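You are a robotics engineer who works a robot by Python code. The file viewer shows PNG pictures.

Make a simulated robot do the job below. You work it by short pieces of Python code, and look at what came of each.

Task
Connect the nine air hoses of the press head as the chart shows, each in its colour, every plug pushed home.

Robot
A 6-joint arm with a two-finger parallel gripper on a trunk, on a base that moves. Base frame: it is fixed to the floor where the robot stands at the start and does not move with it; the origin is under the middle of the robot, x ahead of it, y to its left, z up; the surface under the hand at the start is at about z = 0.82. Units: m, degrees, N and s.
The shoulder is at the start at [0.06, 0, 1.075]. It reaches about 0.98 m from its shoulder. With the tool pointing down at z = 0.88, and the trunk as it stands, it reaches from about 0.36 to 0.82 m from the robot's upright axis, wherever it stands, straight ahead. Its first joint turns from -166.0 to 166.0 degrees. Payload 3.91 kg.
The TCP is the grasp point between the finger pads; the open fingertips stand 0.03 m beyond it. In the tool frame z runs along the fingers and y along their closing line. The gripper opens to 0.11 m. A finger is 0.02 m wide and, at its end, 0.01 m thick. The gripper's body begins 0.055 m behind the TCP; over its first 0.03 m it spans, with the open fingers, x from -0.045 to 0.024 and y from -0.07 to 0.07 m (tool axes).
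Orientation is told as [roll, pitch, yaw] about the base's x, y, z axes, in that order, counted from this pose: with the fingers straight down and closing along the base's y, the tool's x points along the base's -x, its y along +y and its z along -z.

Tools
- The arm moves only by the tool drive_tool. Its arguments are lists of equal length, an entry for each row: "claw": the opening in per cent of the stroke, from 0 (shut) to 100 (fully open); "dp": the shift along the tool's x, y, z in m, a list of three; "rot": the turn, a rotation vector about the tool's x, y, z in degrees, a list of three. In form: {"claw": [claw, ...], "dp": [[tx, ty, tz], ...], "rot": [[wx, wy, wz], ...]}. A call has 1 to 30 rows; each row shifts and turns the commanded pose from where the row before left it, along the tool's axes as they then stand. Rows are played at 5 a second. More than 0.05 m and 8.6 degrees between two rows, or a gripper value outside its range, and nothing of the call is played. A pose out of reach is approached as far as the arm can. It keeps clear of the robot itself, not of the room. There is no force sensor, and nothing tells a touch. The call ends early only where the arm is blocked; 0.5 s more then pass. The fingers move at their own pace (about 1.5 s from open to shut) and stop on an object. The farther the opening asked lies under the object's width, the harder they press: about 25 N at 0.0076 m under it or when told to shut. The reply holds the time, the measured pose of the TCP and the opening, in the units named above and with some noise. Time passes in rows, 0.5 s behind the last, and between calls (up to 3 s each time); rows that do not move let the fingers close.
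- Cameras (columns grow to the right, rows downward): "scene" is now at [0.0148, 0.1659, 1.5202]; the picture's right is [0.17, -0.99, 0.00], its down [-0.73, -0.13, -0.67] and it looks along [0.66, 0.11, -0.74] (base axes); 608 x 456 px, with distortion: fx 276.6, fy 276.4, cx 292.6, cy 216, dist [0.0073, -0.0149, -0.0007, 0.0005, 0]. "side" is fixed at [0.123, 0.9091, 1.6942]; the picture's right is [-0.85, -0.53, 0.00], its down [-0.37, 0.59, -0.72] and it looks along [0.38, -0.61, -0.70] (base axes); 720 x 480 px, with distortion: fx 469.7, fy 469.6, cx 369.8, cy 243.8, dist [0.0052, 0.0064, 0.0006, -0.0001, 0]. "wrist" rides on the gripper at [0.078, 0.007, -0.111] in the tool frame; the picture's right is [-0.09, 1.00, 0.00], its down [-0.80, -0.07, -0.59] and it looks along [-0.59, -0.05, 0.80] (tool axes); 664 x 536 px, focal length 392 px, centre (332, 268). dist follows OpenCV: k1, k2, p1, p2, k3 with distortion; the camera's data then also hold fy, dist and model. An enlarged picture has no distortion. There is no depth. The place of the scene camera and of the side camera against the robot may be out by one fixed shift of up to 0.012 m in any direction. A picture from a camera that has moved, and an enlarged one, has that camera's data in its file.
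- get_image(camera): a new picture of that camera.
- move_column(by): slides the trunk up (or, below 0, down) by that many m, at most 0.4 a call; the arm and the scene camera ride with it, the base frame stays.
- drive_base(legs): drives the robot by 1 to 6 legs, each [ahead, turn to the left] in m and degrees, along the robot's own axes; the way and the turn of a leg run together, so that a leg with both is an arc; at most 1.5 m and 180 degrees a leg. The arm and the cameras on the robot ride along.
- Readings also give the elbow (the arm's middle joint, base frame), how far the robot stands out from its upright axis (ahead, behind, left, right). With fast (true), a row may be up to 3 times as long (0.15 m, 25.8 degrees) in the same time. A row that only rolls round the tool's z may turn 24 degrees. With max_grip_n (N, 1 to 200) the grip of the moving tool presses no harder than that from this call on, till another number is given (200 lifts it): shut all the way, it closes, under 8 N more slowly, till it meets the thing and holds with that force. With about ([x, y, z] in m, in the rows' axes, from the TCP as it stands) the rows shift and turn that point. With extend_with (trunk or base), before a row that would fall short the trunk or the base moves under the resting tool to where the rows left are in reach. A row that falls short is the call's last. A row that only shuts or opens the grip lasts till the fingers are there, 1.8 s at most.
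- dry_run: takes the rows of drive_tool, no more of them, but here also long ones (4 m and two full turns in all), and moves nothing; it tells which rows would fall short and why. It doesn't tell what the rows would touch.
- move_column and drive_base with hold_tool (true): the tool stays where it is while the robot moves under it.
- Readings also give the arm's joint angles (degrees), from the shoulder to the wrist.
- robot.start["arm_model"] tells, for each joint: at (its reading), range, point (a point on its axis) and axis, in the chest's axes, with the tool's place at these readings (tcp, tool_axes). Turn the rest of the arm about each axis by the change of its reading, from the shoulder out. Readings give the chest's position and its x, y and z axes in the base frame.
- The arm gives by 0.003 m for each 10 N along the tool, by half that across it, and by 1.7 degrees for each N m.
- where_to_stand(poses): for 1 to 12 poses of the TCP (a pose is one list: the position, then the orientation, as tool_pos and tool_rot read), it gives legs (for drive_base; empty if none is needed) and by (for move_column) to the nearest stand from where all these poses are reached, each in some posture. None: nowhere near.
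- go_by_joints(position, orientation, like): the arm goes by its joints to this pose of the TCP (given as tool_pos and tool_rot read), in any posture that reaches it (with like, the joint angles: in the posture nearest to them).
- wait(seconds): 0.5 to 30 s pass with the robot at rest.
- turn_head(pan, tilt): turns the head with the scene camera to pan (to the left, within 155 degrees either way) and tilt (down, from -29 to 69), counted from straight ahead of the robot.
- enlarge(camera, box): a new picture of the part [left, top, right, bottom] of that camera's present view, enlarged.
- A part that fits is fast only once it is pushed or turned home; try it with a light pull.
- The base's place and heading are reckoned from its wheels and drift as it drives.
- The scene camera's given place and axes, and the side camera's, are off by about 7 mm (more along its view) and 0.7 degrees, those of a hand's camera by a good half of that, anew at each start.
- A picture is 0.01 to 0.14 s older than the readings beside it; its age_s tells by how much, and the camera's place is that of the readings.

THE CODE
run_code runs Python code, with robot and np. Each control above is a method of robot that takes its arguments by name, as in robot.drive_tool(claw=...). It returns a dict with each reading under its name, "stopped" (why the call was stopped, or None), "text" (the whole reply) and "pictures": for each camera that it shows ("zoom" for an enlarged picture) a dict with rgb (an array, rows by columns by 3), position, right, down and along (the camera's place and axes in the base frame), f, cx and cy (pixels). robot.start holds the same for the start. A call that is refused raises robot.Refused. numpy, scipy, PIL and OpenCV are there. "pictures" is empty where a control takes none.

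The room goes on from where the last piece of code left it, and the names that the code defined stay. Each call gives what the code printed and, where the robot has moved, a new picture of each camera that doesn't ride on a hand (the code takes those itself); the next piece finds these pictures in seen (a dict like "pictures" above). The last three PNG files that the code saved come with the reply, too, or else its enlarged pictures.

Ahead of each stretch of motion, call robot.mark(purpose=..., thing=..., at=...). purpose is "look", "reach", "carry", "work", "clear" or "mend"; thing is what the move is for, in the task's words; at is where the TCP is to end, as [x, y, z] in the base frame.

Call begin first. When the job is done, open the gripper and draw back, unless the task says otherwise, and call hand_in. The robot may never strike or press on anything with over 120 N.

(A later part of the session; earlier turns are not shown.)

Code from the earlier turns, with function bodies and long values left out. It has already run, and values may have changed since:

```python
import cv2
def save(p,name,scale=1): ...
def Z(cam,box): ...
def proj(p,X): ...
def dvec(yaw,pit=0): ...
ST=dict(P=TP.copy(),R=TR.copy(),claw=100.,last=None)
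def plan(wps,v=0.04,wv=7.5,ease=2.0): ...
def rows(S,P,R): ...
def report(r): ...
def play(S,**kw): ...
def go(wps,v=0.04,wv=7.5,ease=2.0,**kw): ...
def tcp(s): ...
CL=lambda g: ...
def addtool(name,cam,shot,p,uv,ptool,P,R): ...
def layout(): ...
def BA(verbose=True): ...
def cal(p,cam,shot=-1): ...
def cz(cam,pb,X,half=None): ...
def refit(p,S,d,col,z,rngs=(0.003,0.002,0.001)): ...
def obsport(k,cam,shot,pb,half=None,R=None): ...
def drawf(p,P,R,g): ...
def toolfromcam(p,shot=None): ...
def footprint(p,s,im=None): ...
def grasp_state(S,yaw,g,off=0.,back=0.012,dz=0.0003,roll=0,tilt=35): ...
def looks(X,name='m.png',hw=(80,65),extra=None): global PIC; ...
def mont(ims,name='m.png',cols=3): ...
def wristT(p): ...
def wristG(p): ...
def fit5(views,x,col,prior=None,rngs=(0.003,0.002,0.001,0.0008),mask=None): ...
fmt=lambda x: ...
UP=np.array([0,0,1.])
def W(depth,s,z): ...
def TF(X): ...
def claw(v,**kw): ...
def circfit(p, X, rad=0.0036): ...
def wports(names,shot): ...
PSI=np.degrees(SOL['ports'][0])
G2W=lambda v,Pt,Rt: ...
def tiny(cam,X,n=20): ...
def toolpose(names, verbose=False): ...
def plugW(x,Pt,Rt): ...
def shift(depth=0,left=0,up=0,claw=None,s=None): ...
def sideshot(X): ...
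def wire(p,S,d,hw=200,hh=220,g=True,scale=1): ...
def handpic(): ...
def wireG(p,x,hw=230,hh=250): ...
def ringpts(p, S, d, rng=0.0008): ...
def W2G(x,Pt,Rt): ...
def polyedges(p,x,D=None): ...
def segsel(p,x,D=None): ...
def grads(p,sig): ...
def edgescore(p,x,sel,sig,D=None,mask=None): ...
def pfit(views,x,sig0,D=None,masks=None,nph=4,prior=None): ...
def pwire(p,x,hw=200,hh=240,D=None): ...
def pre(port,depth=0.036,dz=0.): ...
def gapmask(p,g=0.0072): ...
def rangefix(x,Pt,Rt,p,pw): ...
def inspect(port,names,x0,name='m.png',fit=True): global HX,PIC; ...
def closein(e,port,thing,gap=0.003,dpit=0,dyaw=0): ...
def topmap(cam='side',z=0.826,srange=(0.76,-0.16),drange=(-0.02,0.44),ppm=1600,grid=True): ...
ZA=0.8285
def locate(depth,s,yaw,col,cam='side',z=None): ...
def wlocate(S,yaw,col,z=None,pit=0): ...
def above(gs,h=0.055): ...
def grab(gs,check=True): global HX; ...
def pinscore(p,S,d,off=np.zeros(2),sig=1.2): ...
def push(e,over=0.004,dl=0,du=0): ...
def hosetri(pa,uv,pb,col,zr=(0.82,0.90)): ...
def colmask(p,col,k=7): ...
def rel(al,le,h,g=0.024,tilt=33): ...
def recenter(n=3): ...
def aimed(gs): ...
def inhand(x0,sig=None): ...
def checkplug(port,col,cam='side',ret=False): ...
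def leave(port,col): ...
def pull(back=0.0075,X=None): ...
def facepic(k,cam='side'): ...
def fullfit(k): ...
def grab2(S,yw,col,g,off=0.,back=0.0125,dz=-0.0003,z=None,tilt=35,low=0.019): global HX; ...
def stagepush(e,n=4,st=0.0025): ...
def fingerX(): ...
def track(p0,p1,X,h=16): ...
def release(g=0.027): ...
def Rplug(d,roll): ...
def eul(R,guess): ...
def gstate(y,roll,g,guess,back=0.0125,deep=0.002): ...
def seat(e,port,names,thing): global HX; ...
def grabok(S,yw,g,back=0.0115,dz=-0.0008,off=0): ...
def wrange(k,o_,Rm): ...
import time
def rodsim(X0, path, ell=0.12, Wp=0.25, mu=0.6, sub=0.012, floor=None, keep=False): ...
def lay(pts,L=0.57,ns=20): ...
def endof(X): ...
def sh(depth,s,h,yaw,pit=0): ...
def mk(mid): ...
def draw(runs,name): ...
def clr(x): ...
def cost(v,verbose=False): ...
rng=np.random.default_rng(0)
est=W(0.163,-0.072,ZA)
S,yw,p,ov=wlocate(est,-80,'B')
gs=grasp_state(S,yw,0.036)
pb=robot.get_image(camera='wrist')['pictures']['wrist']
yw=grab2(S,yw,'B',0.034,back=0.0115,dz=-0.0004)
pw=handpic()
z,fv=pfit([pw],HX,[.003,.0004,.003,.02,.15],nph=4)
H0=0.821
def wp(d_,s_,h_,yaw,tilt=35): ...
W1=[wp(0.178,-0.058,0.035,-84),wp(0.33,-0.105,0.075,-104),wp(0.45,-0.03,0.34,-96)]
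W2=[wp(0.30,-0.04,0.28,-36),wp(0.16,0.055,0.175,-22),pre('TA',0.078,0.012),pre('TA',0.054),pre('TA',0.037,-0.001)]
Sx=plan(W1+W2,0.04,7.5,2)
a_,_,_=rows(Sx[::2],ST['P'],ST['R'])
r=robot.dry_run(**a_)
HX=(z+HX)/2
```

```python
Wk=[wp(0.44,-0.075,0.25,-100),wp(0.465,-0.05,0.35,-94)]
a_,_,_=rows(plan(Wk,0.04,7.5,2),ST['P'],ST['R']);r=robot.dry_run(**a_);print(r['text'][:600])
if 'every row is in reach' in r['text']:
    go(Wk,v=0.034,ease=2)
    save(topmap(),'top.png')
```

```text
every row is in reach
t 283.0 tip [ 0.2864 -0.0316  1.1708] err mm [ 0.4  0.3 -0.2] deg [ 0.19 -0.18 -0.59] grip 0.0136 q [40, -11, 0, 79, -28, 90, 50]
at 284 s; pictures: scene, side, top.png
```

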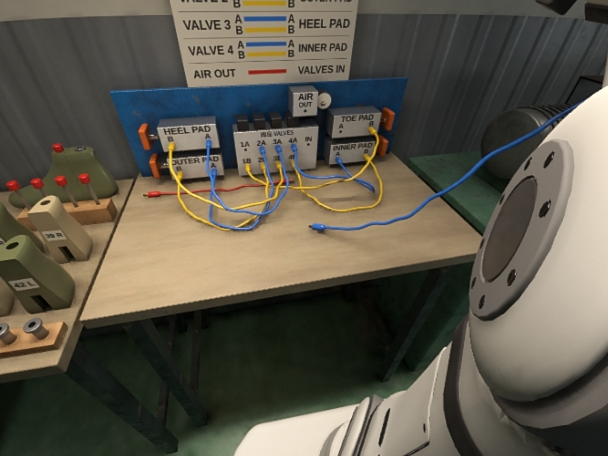

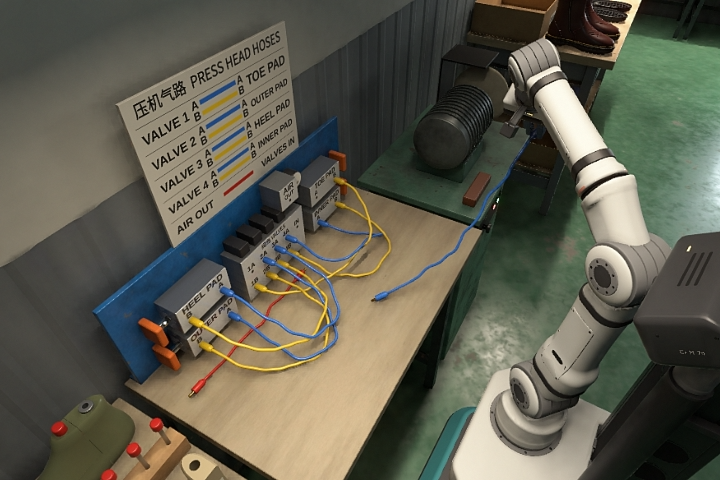

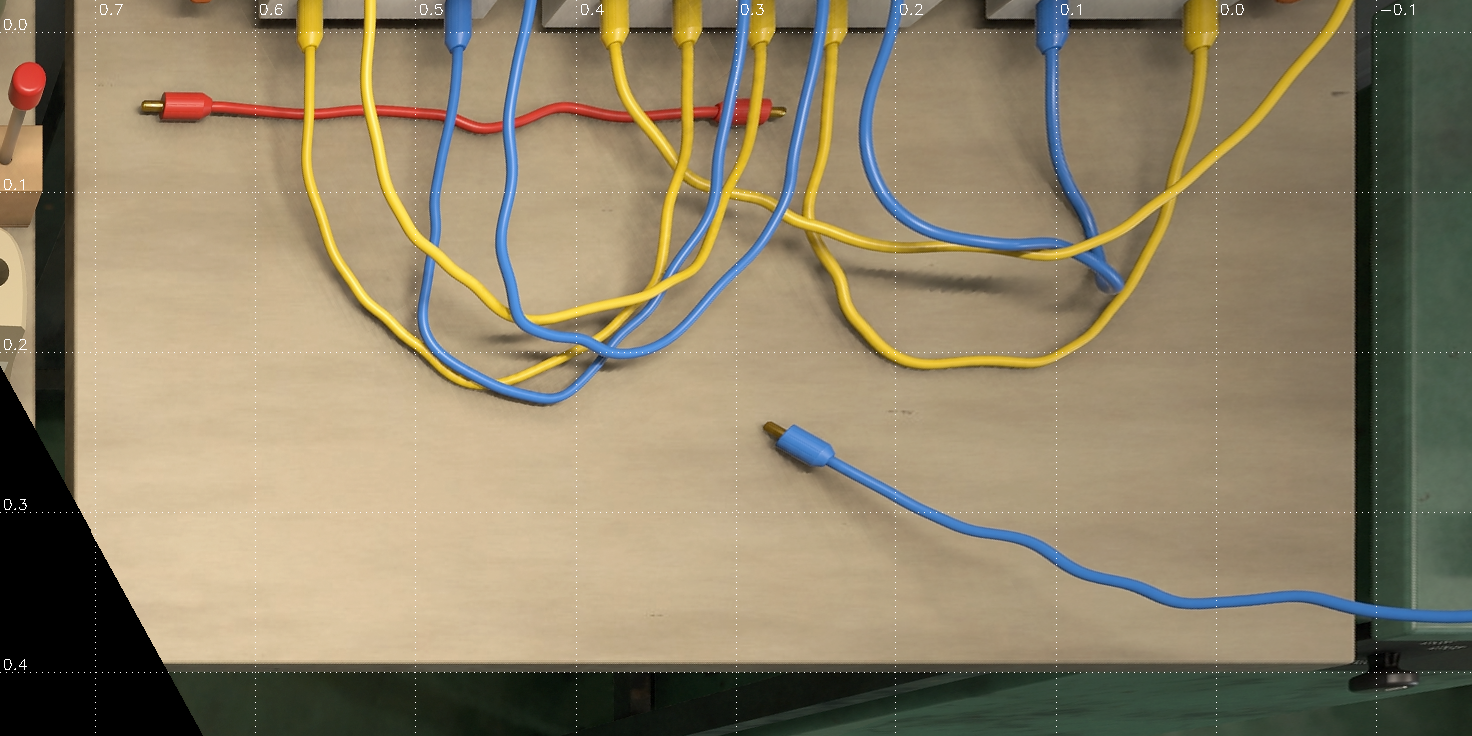

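```python
done=[sh(0.164,-0.052,0.0075,-80),sh(0.178,-0.056,0.035,-84),sh(0.33,-0.095,0.07,-104),sh(0.385,-0.085,0.14,-104),sh(0.44,-0.075,0.25,-100),sh(0.465,-0.05,0.35,-94)]
B2=lay([(0.164,-0.064),(0.18,0.07),(0.186,0.25),(0.18,0.40),(0.178,0.487)])
sd=robot.get_image(camera='side')['pictures']['side'];sc=robot.get_image(camera='scene')['pictures']['scene']
pz=cal(Z('side',[340,100,580,320]),'side');pz2=cal(Z('scene',[290,70,608,260]),'scene');ims=[pz['rgb'].copy(),pz2['rgb'].copy()];ENDS={}
for pr,colr in(((0.08,0.15,0.5),(255,0,0)),((0.11,0.15,0.5),(0,255,0)),((0.14,0.15,0.5),(255,0,255)),((0.17,0.15,0.5),(255,255,255))):
    X=rodsim(B2,done,*pr);ENDS[pr]=X;print(pr,endof(X),np.round(X[-1]-X[-2],3))
    for im,p_ in zip(ims,(pz,pz2)):
        for q in proj(p_,W(X[:,0:1],X[:,1:2],0)+np.outer(X[:,2]+H0,UP)): cv2.circle(im,tuple(int(v) for v in q),2,colr,-1)
mont(ims,'m.png',2)
```

```text
(0.08, 0.15, 0.5) (array([0.261, 0.237, 0.007]), 49.0) [-0.02   0.023 -0.   ]
(0.11, 0.15, 0.5) (array([0.256, 0.257, 0.007]), 48.0) [-0.02   0.022 -0.006]
(0.14, 0.15, 0.5) (array([0.256, 0.276, 0.007]), 47.0) [-0.019  0.02  -0.013]
(0.17, 0.15, 0.5) (array([0.265, 0.287, 0.007]), 46.0) [-0.017  0.017 -0.018]
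at 284 s; pictures: m.png
```

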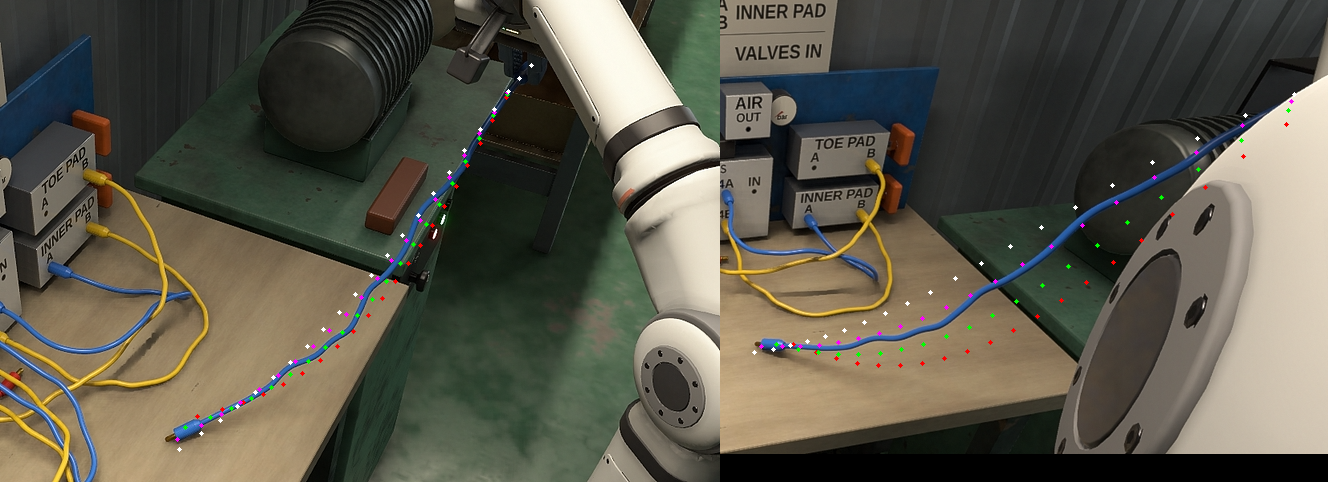

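```python
PAR=[(0.12,0.25,0.7),(0.13,0.12,0.7),(0.13,0.25,0.4),(0.13,0.12,0.4),(0.145,0.15,0.4)]
ST0={pr:rodsim(B2,done,*pr) for pr in PAR}
C={'a':[(0.30,-0.04,0.28,-36),(0.16,0.055,0.175,-22)],'b':[(0.30,0.02,0.33,-60),(0.16,0.09,0.22,-25)],'c':[(0.30,-0.08,0.27,-70),(0.15,0.0,0.18,-45)],'d':[(0.30,0.05,0.36,-45),(0.14,0.12,0.26,-5)],'e':[(0.28,-0.06,0.30,-62),(0.13,0.03,0.2,-35)]}
for k,mid in C.items():
    pth=[done[-1]]+[sh(*m) for m in mid]+[sh(0.078,0.125,0.13,0),sh(0.054,0.13,0.117,PSI),sh(0.012,0.13,0.117,PSI)];o=[]
    for pr in PAR:
        out=rodsim(ST0[pr],pth,*pr,sub=0.02,keep=True);e_,h_=endof(out[-1]);o.append('(%.2f,%.2f,%d|clr %.2f)'%(e_[0],e_[1],h_,min(clr(X[-1]) for X in out)))
    print(k,' '.join(o))
```

```text
a (0.26,0.28,45|clr 0.08) (0.33,0.31,79|clr 0.08) (0.34,0.33,83|clr 0.08) (0.42,0.38,120|clr 0.08) (0.38,0.44,113|clr 0.06)
b (0.26,0.28,44|clr 0.08) (0.34,0.32,80|clr 0.08) (0.34,0.33,83|clr 0.08) (0.42,0.37,118|clr 0.08) (0.40,0.42,119|clr 0.07)
c (0.25,0.28,46|clr 0.08) (0.32,0.30,74|clr 0.08) (0.33,0.33,80|clr 0.08) (0.35,0.42,98|clr 0.05) (0.31,0.46,94|clr 0.03)
d (0.26,0.28,49|clr 0.08) (0.30,0.30,70|clr 0.08) (0.32,0.31,76|clr 0.08) (0.43,0.36,120|clr 0.08) (0.42,0.40,125|clr 0.08)
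e (0.26,0.28,50|clr 0.08) (0.30,0.29,69|clr 0.08) (0.32,0.31,76|clr 0.08) (0.41,0.38,112|clr 0.08) (0.34,0.45,99|clr 0.05)
at 284 s; pictures: none, as the robot has not moved
```

```python
PAR=[(0.125,0.12,0.7),(0.13,0.2,0.4),(0.13,0.12,0.45),(0.14,0.1,0.4),(0.135,0.08,0.3)]
ST0={pr:rodsim(B2,done,*pr) for pr in PAR}
def cost2(v,verbose=False):
    pth=np.array([done[-1]]+[sh(*m) for m in v.reshape(-1,4)]+[sh(0.054,0.13,0.12,PSI),sh(0.012,0.13,0.117,PSI)]);c=np.linalg.norm(np.diff(pth[:,:3],axis=0),axis=1).sum()*0.8+abs(np.diff(pth[:,3])).sum()/600
    for pr in PAR:
        out=rodsim(ST0[pr],pth,*pr,sub=0.025,keep=True);cl=min(clr(X[-1]) for X in out);md=max(X[-3:,0].max() for X in out);ce=min(clr(out[-1][-1]),clr(out[-1][-2]))
        c+=5*max(0,0.025-cl)+8*max(0,0.05-ce)+10*max(0,md-0.335)
        if verbose: print(pr,endof(out[-1]),round(cl,3),round(md,3))
    return c
lo=np.array([[0.22,-0.12,0.18,-100],[0.10,-0.04,0.16,-90],[0.065,0.10,0.125,-45]]).ravel();hi=np.array([[0.38,0.12,0.38,-30],[0.22,0.22,0.3,0],[0.11,0.2,0.2,15]]).ravel()
mu_=(lo+hi)/2;sg=(hi-lo)/3.2;t0=time.time();best=(9e9,None)
for it in range(8):
    V=np.clip(mu_+sg*rng.standard_normal((24,12)),lo,hi);cs=np.array([cost2(v) for v in V]);o=np.argsort(cs)
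    if cs[o[0]]<best[0]: best=(cs[o[0]],V[o[0]])
    el=np.vstack([V[o[:5]],best[1]]);mu_=el.mean(0);sg=0.5*sg+0.5*el.std(0)
    if time.time()-t0>140: break
print(it,best[0]);print(np.round(best[1].reshape(-1,4),3));cost2(best[1],True)
```

```text
4 0.7209013565492639
[[  0.254  -0.095   0.213 -93.282]
 [  0.138  -0.034   0.16  -52.481]
 [  0.075   0.126   0.184  -1.925]]
(0.125, 0.12, 0.7) (array([0.285, 0.293, 0.007]), 63.0) 0.081 0.31
(0.13, 0.2, 0.4) (array([0.306, 0.407, 0.007]), 80.0) 0.06 0.315
(0.13, 0.12, 0.45) (array([0.326, 0.426, 0.007]), 90.0) 0.062 0.326
(0.14, 0.1, 0.4) (array([0.298, 0.465, 0.008]), 90.0) 0.042 0.298
(0.135, 0.08, 0.3) (array([0.302, 0.48 , 0.008]), 96.0) 0.033 0.302
at 284 s; pictures: none, as the robot has not moved
```

```python
P='TA'
Wk=[wp(0.26,-0.085,0.22,-90),wp(0.14,-0.025,0.168,-52),wp(0.08,0.11,0.17,-6),pre(P,0.056,0.008),pre(P,0.037,0.0)]
go(Wk,v=0.034,ease=2.5)
pw=handpic();z,fv=pfit([pw],HX,[.003,.0004,.003,.02,.15],nph=4);print(fmt(z),fv)
if fv<-1.6: HX=(z+HX)/2
Pt,Rt,e,pw=inspect(P,['TA','IN'],HX,fit=False)
save(topmap(),'top.png')
```

```text
t 289.2 tip [0.7034 0.173  0.9385] err mm [ 1.5 -1.5  0.2] deg [-0.24 -0.12  0.  ] grip 0.0137 q [15, 15, 0, 86, 13, 46, -24]  
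[13.  -0.1 -1.2 -0.3  0.2] -2.214386372964428
ports ['TA', 'IN'] shift [-1.05  0.51  0.9 ] cost 2.7
pin tip depth,left,up mm [11.4 -1.4  0.1] shoulder [24.4 -1.4  0. ] yaw,pitch [-0.2  0.3] hand-cmd [ 0.4 -1.3  1.1]
at 289 s; pictures: scene, side, m.png, top.png
```

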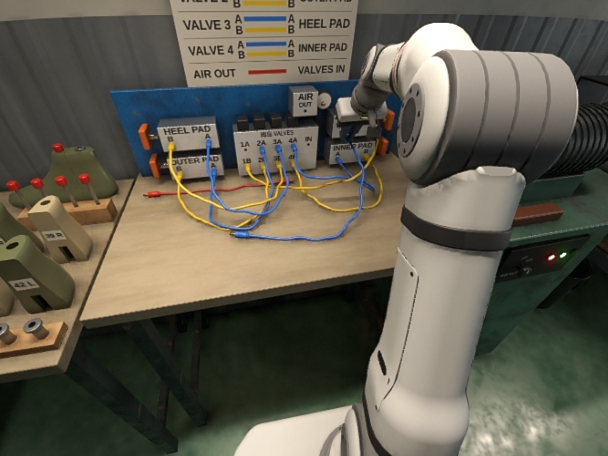

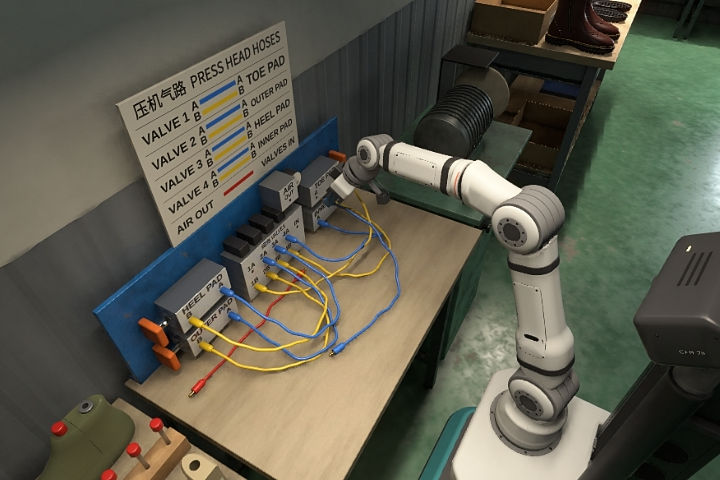

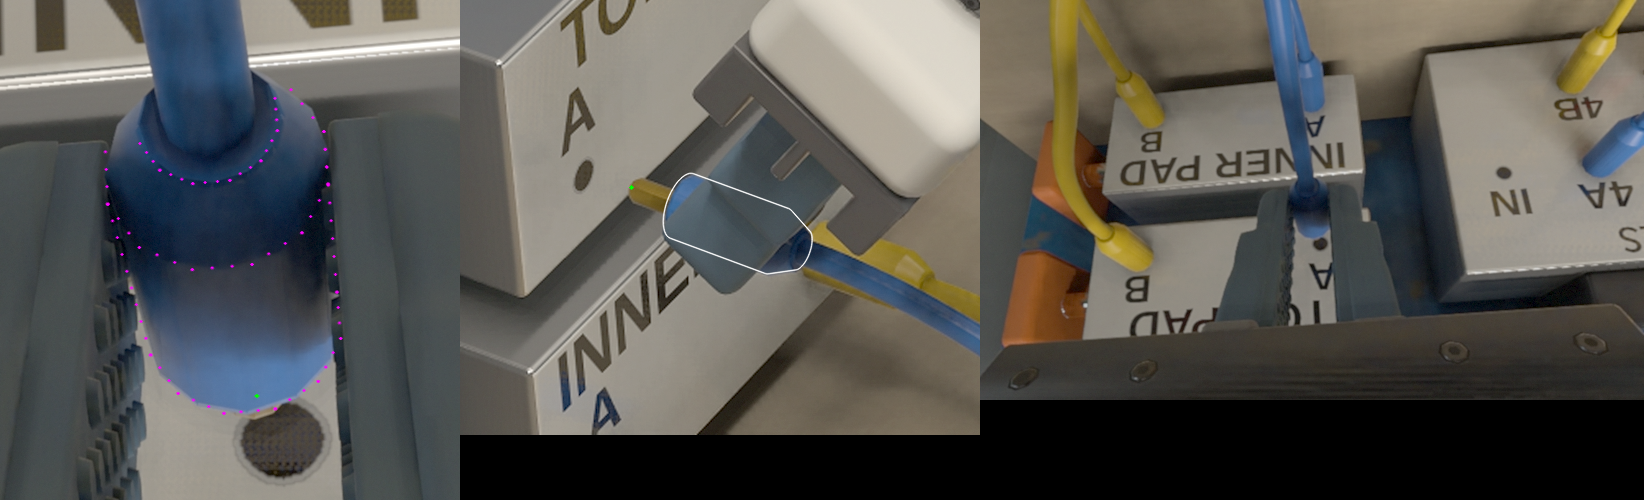

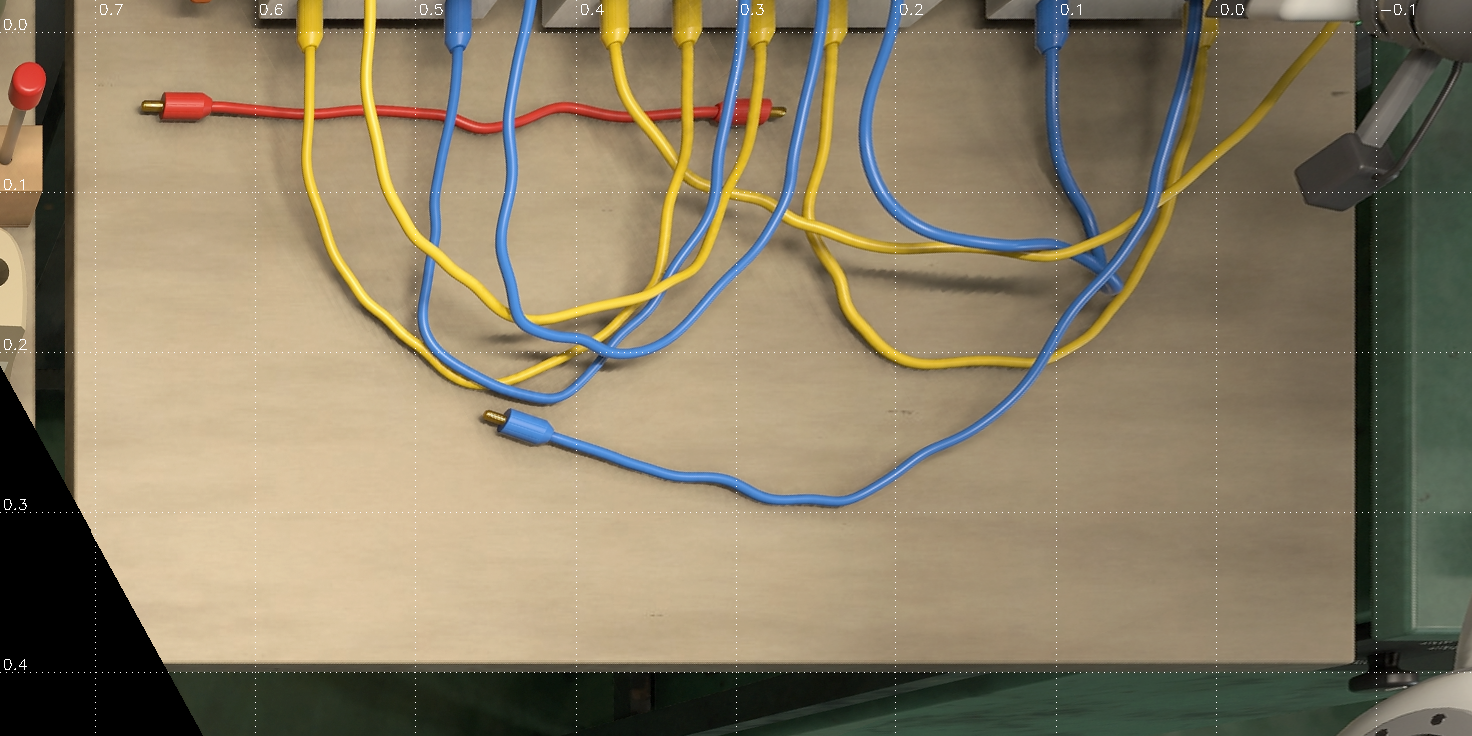

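```python
e_TA=e.copy()
S,yw,p,f=locate(0.247,0.432,76,'B')
sd=robot.get_image(camera='side')['pictures']['side'];sc=robot.get_image(camera='scene')['pictures']['scene']
ps=cz('side',sd,S-0.012*dvec(np.radians(yw)),(40,27));pc=cz('scene',sc,S-0.012*dvec(np.radians(yw)),(36,27))
gs=grasp_state(S,yw,0.03,off=0.0065)
mont([footprint(ps,gs),footprint(pc,gs)],'m.png',2)
```

```text
located [0.243  0.4472 0.8285] 74.7
at 289 s; pictures: m.png
```

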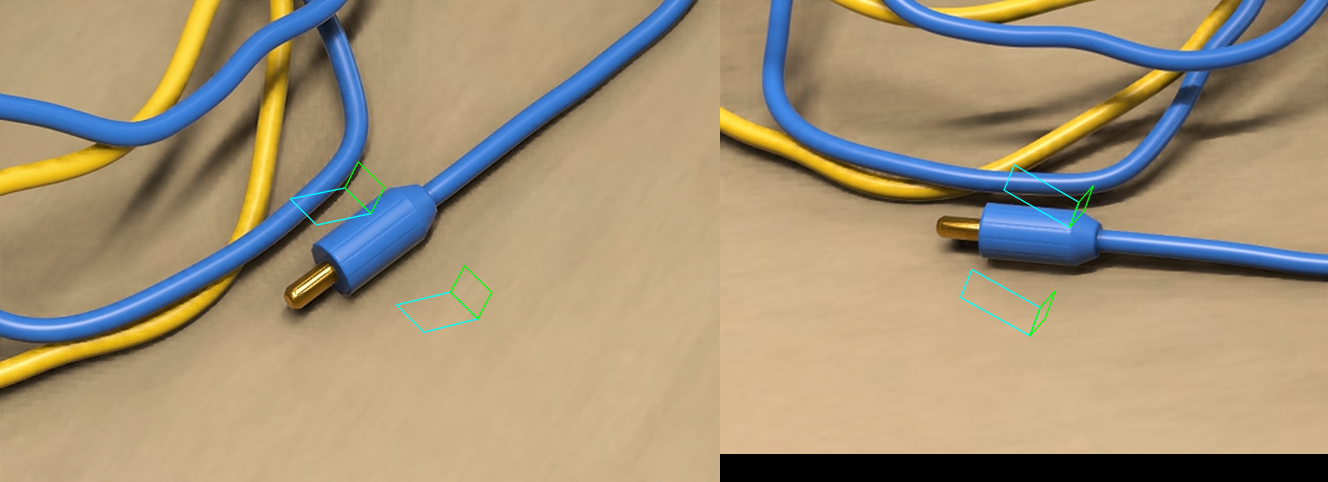

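```python
Pt,Rt,e,pw=inspect('TA',['TA','IN'],HX,fit=False)
ok,e=seat(e,'TA',['TA','IN'],'blue plug into toe pad A');print(ok,e)
S,yw,p,f=locate(0.247,0.432,76,'B')
sd=robot.get_image(camera='side')['pictures']['side'];sc=robot.get_image(camera='scene')['pictures']['scene']
ps=cz('side',sd,S-0.012*dvec(np.radians(yw)),(40,27));pc=cz('scene',sc,S-0.012*dvec(np.radians(yw)),(36,27))
gs=grasp_state(S,yw,0.03,off=0.0065)
mont([footprint(ps,gs),footprint(pc,gs)],'z.png',2)
```

```text
ports ['TA', 'IN'] shift [-1.05  0.51  0.9 ] cost 2.7
pin tip depth,left,up mm [11.4 -1.4  0.1] shoulder [24.4 -1.4  0. ] yaw,pitch [-0.2  0.3] hand-cmd [ 0.4 -1.3  1.1]
t 290.2 tip [0.7106 0.1752 0.938 ] err mm [ 1.5 -1.1 -0.3] deg [-0.24 -0.12 -0.3 ] grip 0.0137 q [15, 16, 0, 85, 13, 46, -23]  
ports ['TA', 'IN'] shift [-0.77  1.24  0.54] cost 2.9
pin tip depth,left,up mm [ 3.   0.3 -0.8] shoulder [16.   0.3 -0.9] yaw,pitch [-0.2  0.2] hand-cmd [-0.6 -1.   0.3]
t 291.8 tip [0.7274 0.1759 0.939 ] err mm [-3.8 -1.4  0.2] deg [-0.38  0.78 -0.35] grip 0.0135 q [14, 19, 0, 80, 12, 48, -21]  
ports ['IN'] shift [-1.08  0.43 -0.58] cost 1.9
pin tip depth,left,up mm [-14.5   0.7  -0.3] shoulder [-1.5  0.7 -0.2] yaw,pitch [-0.2 -0.5] hand-cmd [ 4.4 -0.3  0.4]
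t 292.4 tip [0.7273 0.176  0.9387] err mm [ 1.8 -1.  -0.3] deg [-0.33  0.08 -0.25] grip 0.0135 q [14, 19, 0, 81, 12, 47, -22]  
True [-0.0145  0.0007 -0.0003]
located [0.2536 0.45   0.8285] 79.1
at 292 s; pictures: scene, side, m1.png, m2.png, z.png
```

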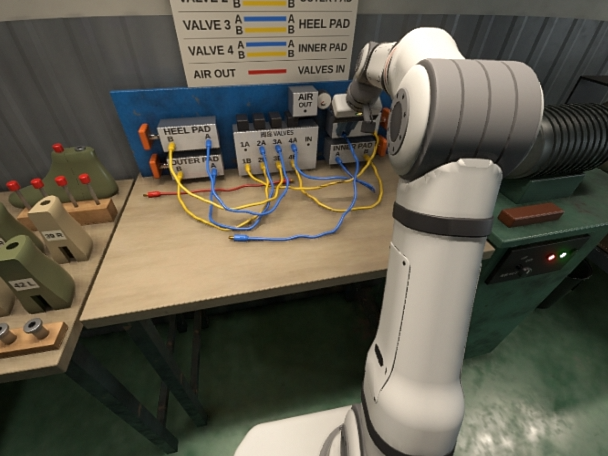

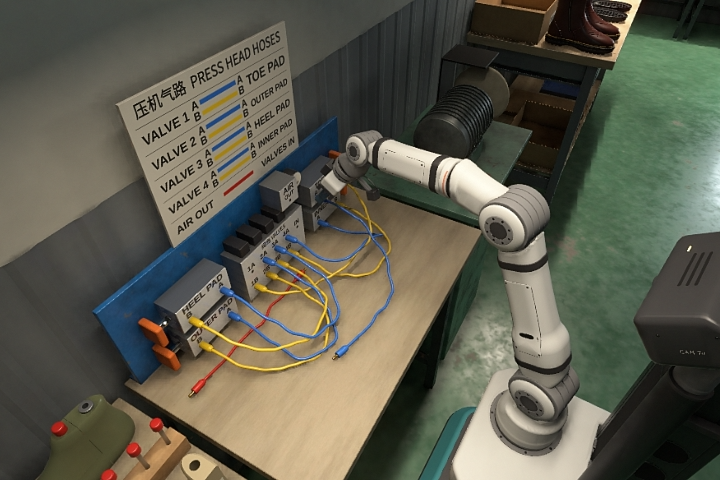

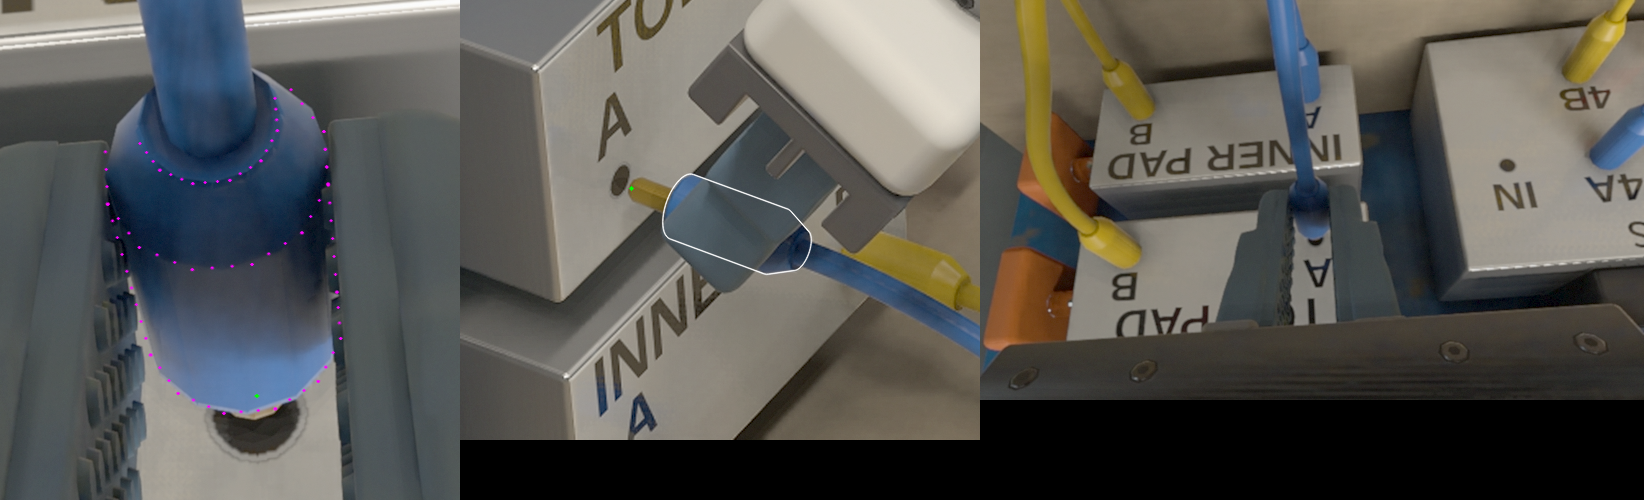

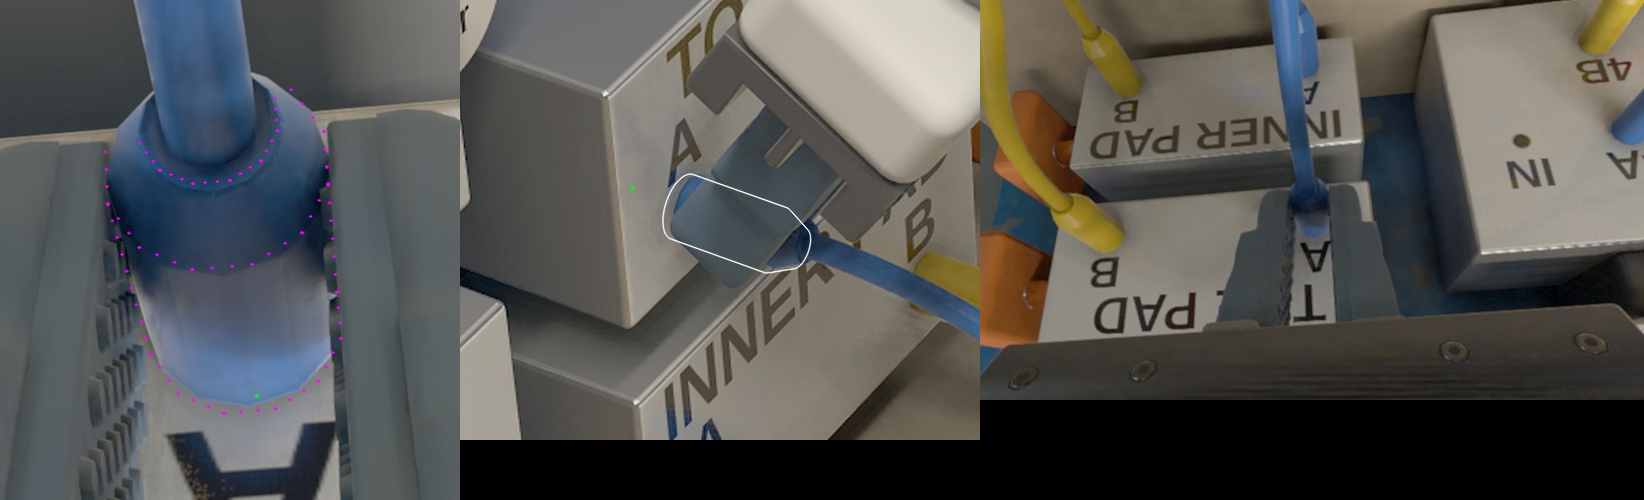

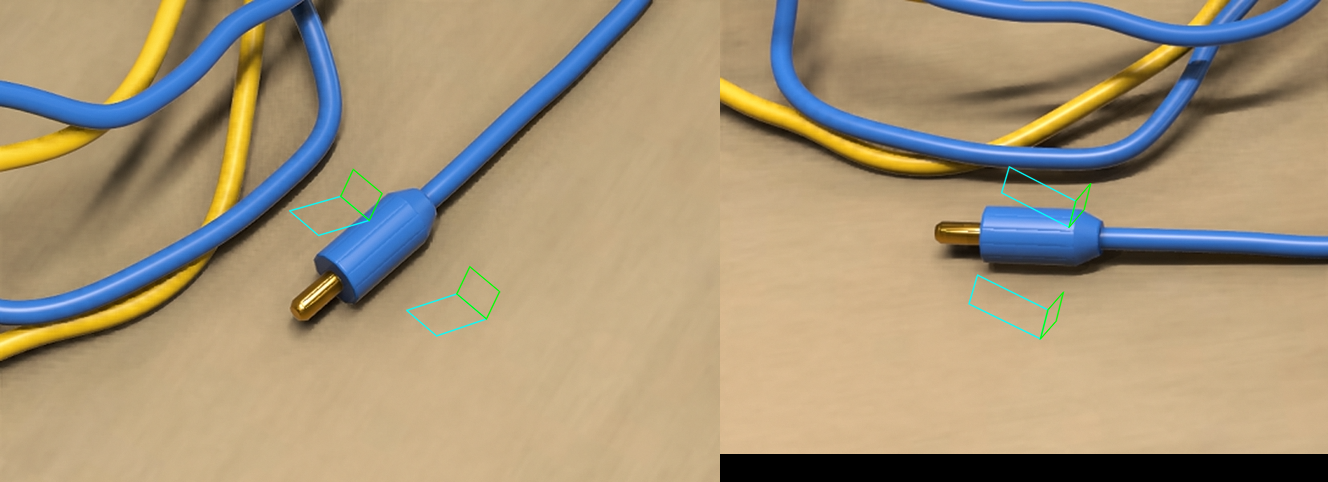

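```python
gs=grasp_state(S,yw,0.028,off=0.003)
leave('toe pad A','blue')
robot.mark(purpose='reach',thing='blue hose, plug for valve 1A',at=tcp(gs))
go([shift(0.012,0,0.025),shift(0.055,0.01,0.06),[*W(0.17,0.25,0.995),32,35,0,CL(0.028)],[*W(0.255,0.40,0.925),70,35,0,CL(0.028)],above(gs,0.04)],v=0.042,ease=2.5)
S,yw,p,ov=wlocate(S,yw,'B');gs=grasp_state(S,yw,0.028,off=0.003)
mont([footprint(p,gs),ov,checkplug('TA','B'),checkplug('TB','Y'),checkplug('IA','B')],'m.png')
```

```text
t 293.4 tip [0.725  0.1744 0.9386] err mm [-0.5 -2.6 -0.4] deg [-0.33  0.08 -0.25] grip 0.0274 q [14, 19, 0, 81, 12, 47, -22]  
t 297.1 tip [0.4593 0.4681 0.8677] err mm [-1.1 -0.9 -1. ] deg [-0.36 -0.27 -0.2 ] grip 0.0274 q [-7, -3, 0, 119, 40, 58, -91]  
wrist: moved by [ 0.7 -0.7 -0.4] yaw 79.1 -2.04 | free fit z 0.8271 pitch 0.5 -2.11
hand-cmd [ 1.2 -1.  -0. ]
TA gap at shoulder -0.4 mm (score 2.68)
TB gap at shoulder -0.6 mm (score 2.64)
IA gap at shoulder 0.2 mm (score 2.53)
at 297 s; pictures: scene, side, m.png
```

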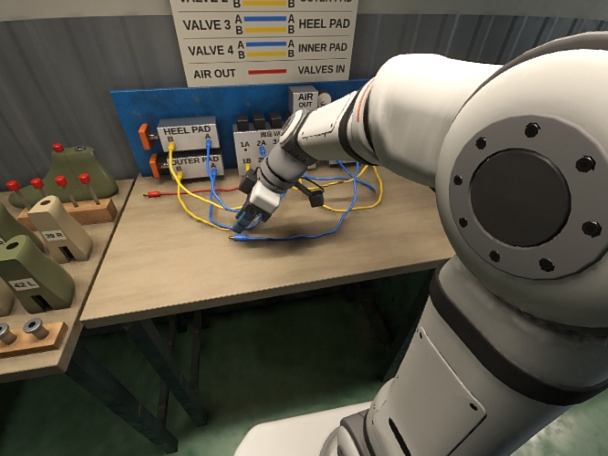

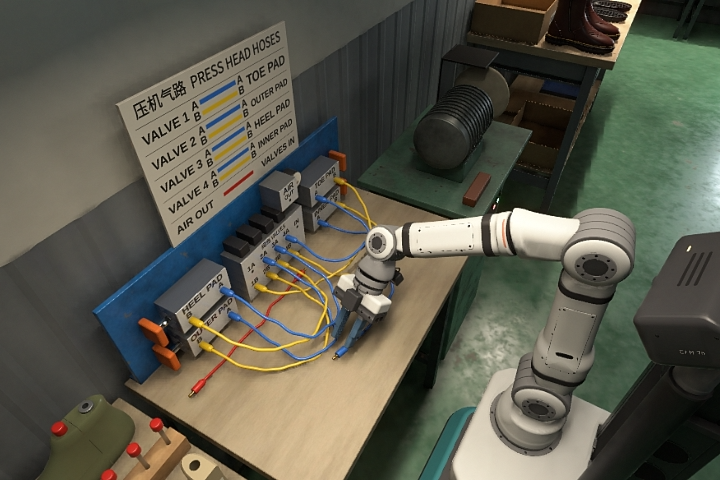

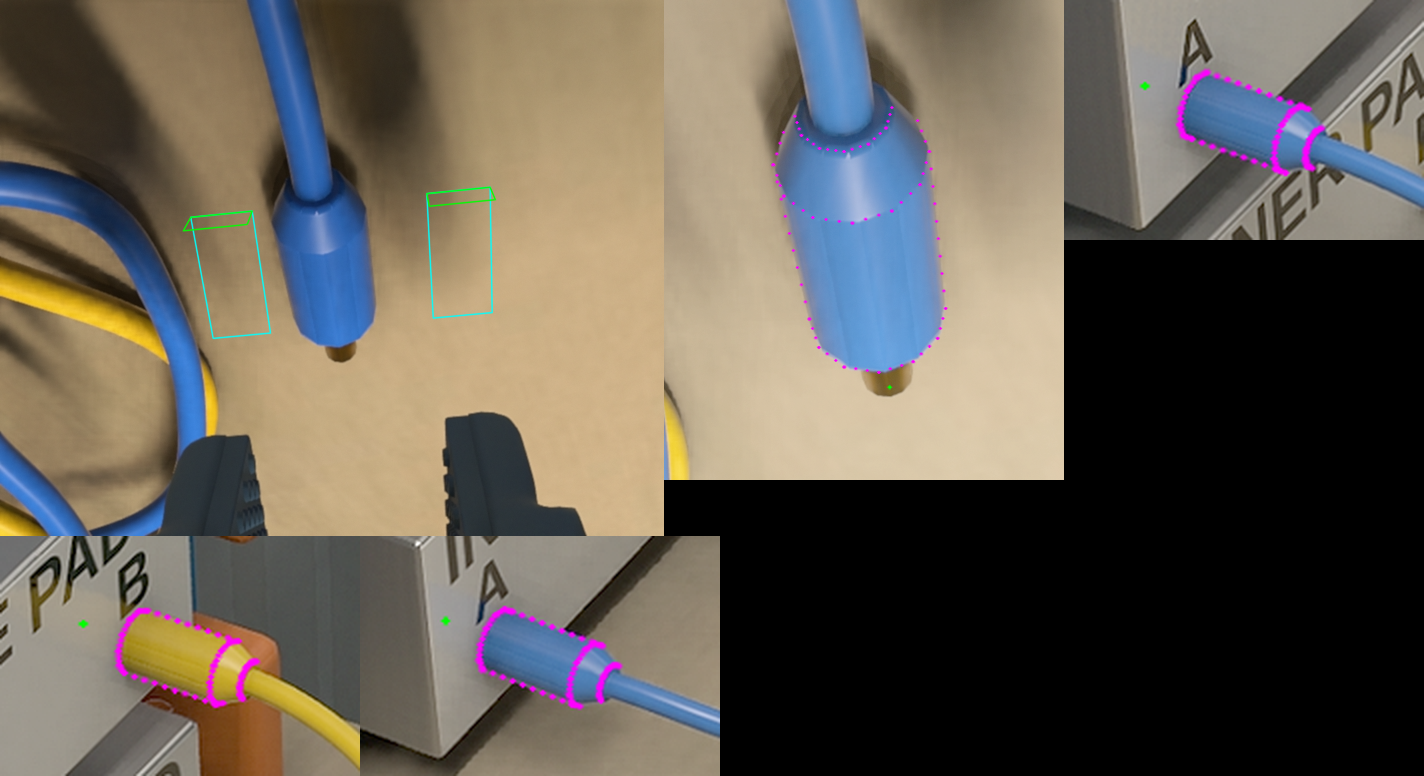

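```python
yw=grab2(S,yw,'B',0.028,off=0.0025,back=0.012,dz=-0.001)
pw=handpic();z,fv=pfit([pw],HX,[.003,.0004,.003,.02,.15],nph=4);print(fmt(z),fv)
```

```text
t 298.1 tip [0.4626 0.4654 0.8461] err mm [ 1.  -2.8  0.1] deg [-0.36 -0.27 -0.18] grip 0.0274 q [-6, -1, 0, 121, 41, 55, -94]  
wrist: moved by [-0.9 -0.8 -0.5] yaw 79.2 -1.91 | free fit z 0.8266 pitch 0.3 -2.12
hand-cmd [ 1.6 -2.5 -0.2]
t 299.1 tip [0.4615 0.4686 0.8272] err mm [ 2.4 -1.4  0.6] deg [-0.23 -0.12 -0.27] grip 0.0274 q [-7, 0, 0, 123, 43, 52, -96]  
t 299.9 tip [0.4615 0.4686 0.8272] err mm [ 2.4 -1.4  0.6] deg [-0.23 -0.12 -0.27] grip 0.0134 q [-7, 0, 0, 123, 43, 52, -96]  
in hand [12.4  0.1 -0.2  0.5  0.1] -1.13
[13.3  0.  -0.6  0.2  0.5] -2.3051279297741
at 300 s; pictures: scene, side, m0.png
```

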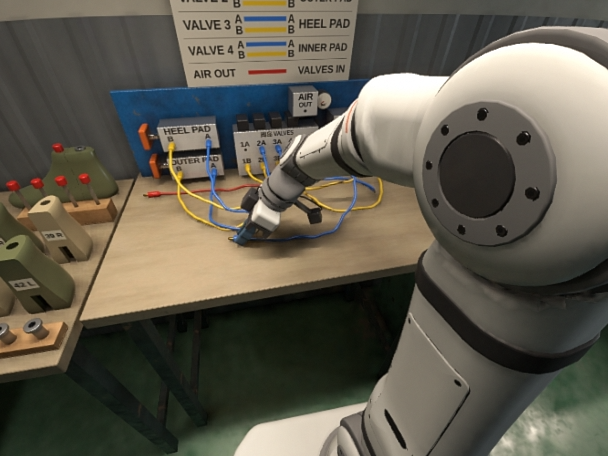

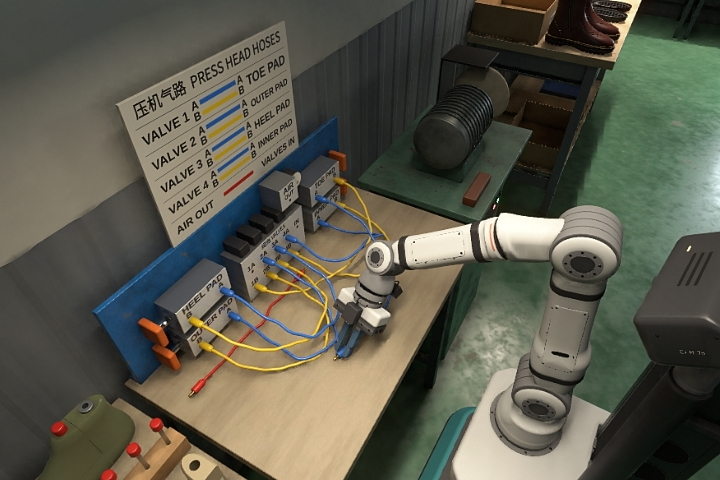

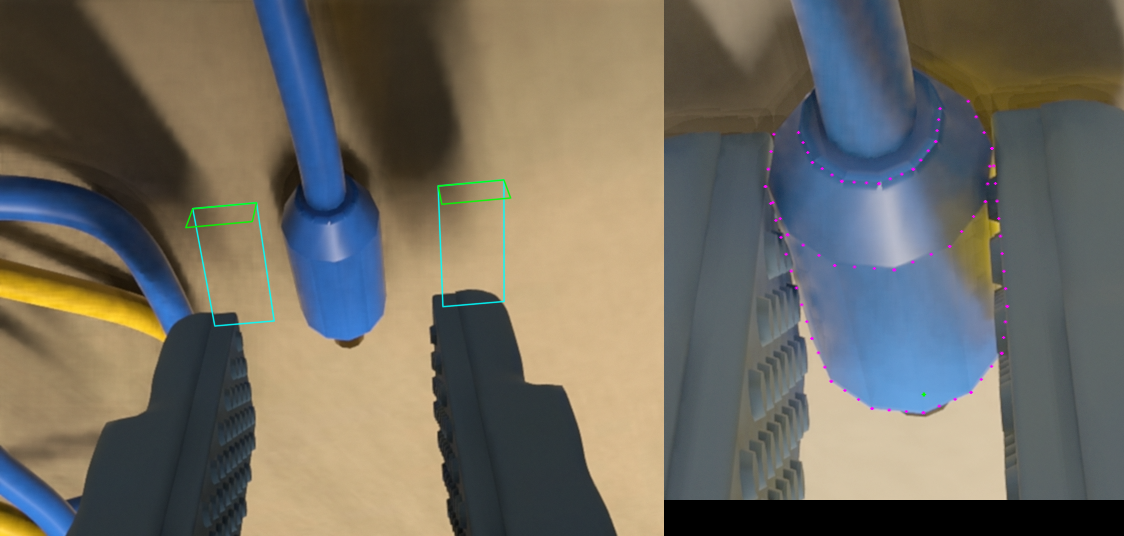

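```python
HX=(z+HX)/2;P='1A'
robot.mark(purpose='carry',thing='blue hose, plug for valve 1A',at=tcp(np.array(pre(P,0.037))))
go([shift(0.008,-0.008,0.04),wp(0.245,0.42,0.125,58),wp(0.16,0.405,0.16,22),pre(P,0.08,0.034),pre(P,0.053,0.007),pre(P,0.037,0.0)],v=0.034,ease=2.5)
pw=handpic();z,fv=pfit([pw],HX,[.003,.0004,.003,.02,.15],nph=4);print(fmt(z),fv)
if fv<-1.6: HX=(z+HX)/2
Pt,Rt,e,pw=inspect(P,['1A','IN'],HX,fit=False)
```

```text
t 303.7 tip [0.6866 0.4395 0.9077] err mm [ 1.5 -1.5 -0.8] deg [ 0.09 -0.19 -0.27] grip 0.0134 q [-15, 15, 0, 92, -12, 40, 20]  
[13.   0.  -0.8  0.3 -0.1] -2.2376083059161047
ports ['1A'] shift [ 0.09 -0.99  0.19] cost 1.1
pin tip depth,left,up mm [10.3 -1.8  0.1] shoulder [23.3 -1.8  0. ] yaw,pitch [-0.   0.4] hand-cmd [-0.7 -1.7  0.6]
at 304 s; pictures: scene, side, m.png
```

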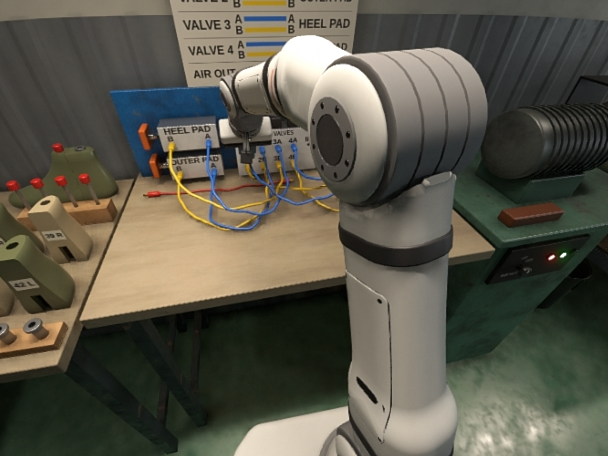

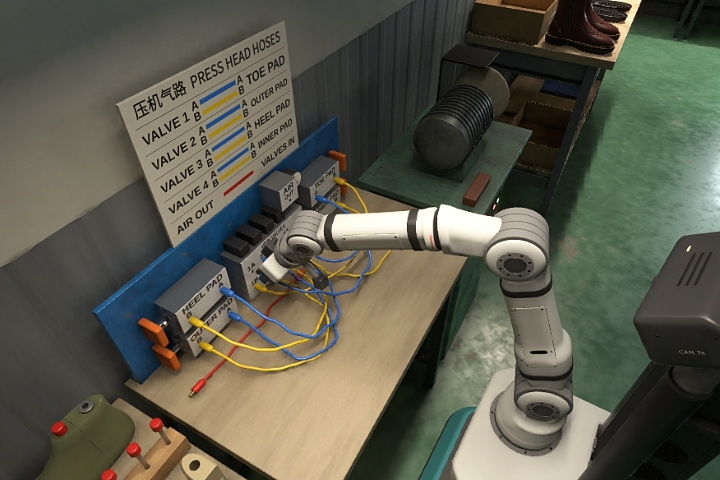

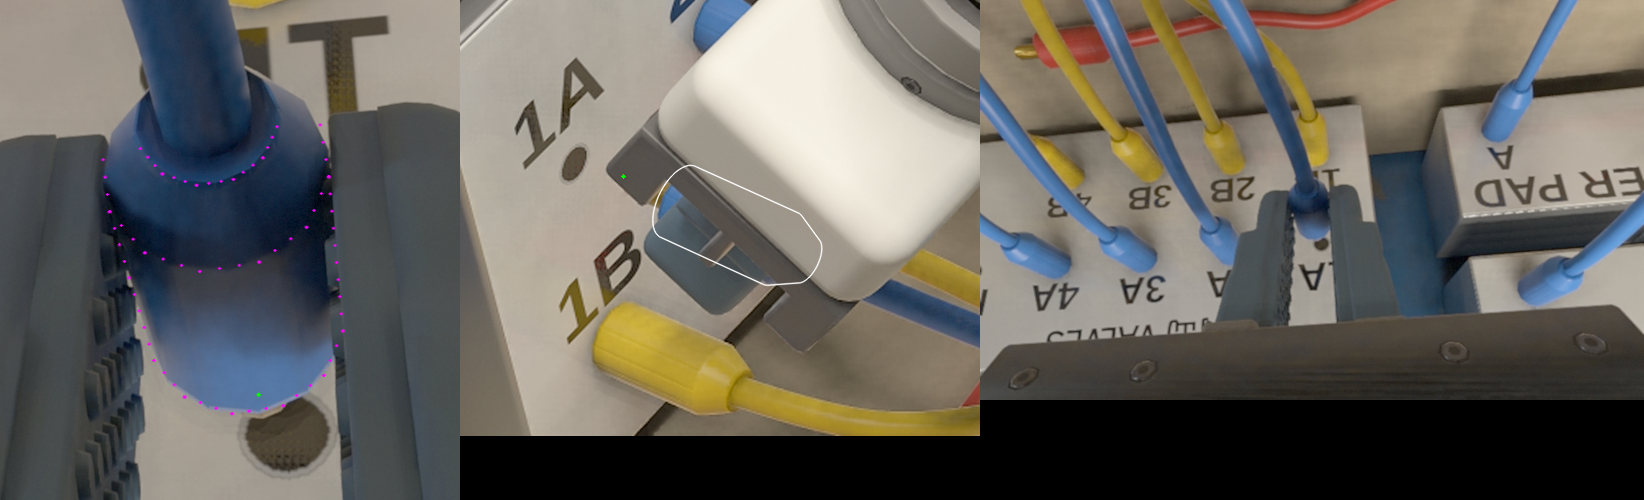

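```python
ok,e=seat(e,'1A',['1A'],'blue plug into valve 1A');print(ok,e)
sd=robot.get_image(camera='side')['pictures']['side'];sc=robot.get_image(camera='scene')['pictures']['scene']
mont([cz('side',sd,W(0.04,0.62,0.85),(90,70))['rgb'],cz('scene',sc,W(0.04,0.62,0.87),(75,56))['rgb']],'z.png',2)
```

```text
t 304.5 tip [0.694  0.442  0.9087] err mm [ 2.7 -1.1  0.4] deg [ 0.09 -0.19 -0.27] grip 0.0134 q [-15, 16, 0, 90, -12, 40, 20]  
ports ['1A'] shift [ 0.   -0.96 -0.  ] cost 1.0
pin tip depth,left,up mm [3.  0.5 0.4] shoulder [16.   0.5  0.4] yaw,pitch [-0.   0.3] hand-cmd [-1.7 -1.3  1. ]
t 306.2 tip [0.7103 0.4423 0.9068] err mm [-3.1 -1.9 -0.8] deg [-0.04  0.7  -0.02] grip 0.0134 q [-15, 19, 0, 86, -11, 43, 18]  
ports [] shift [0. 0. 0.] cost 0.0
pin tip depth,left,up mm [-15.8  -0.6  -1.3] shoulder [-2.8 -0.6 -1.2] yaw,pitch [ 0.2 -0.6] hand-cmd [ 2.  -2.   0.1]
t 306.9 tip [0.7102 0.4423 0.9066] err mm [ 2.5 -1.4 -1.3] deg [-0.08 -0.1  -0.08] grip 0.0134 q [-15, 18, 0, 87, -12, 41, 19]  
True [-0.0158 -0.0006 -0.0013]
at 307 s; pictures: scene, side, m1.png, m2.png, z.png
```

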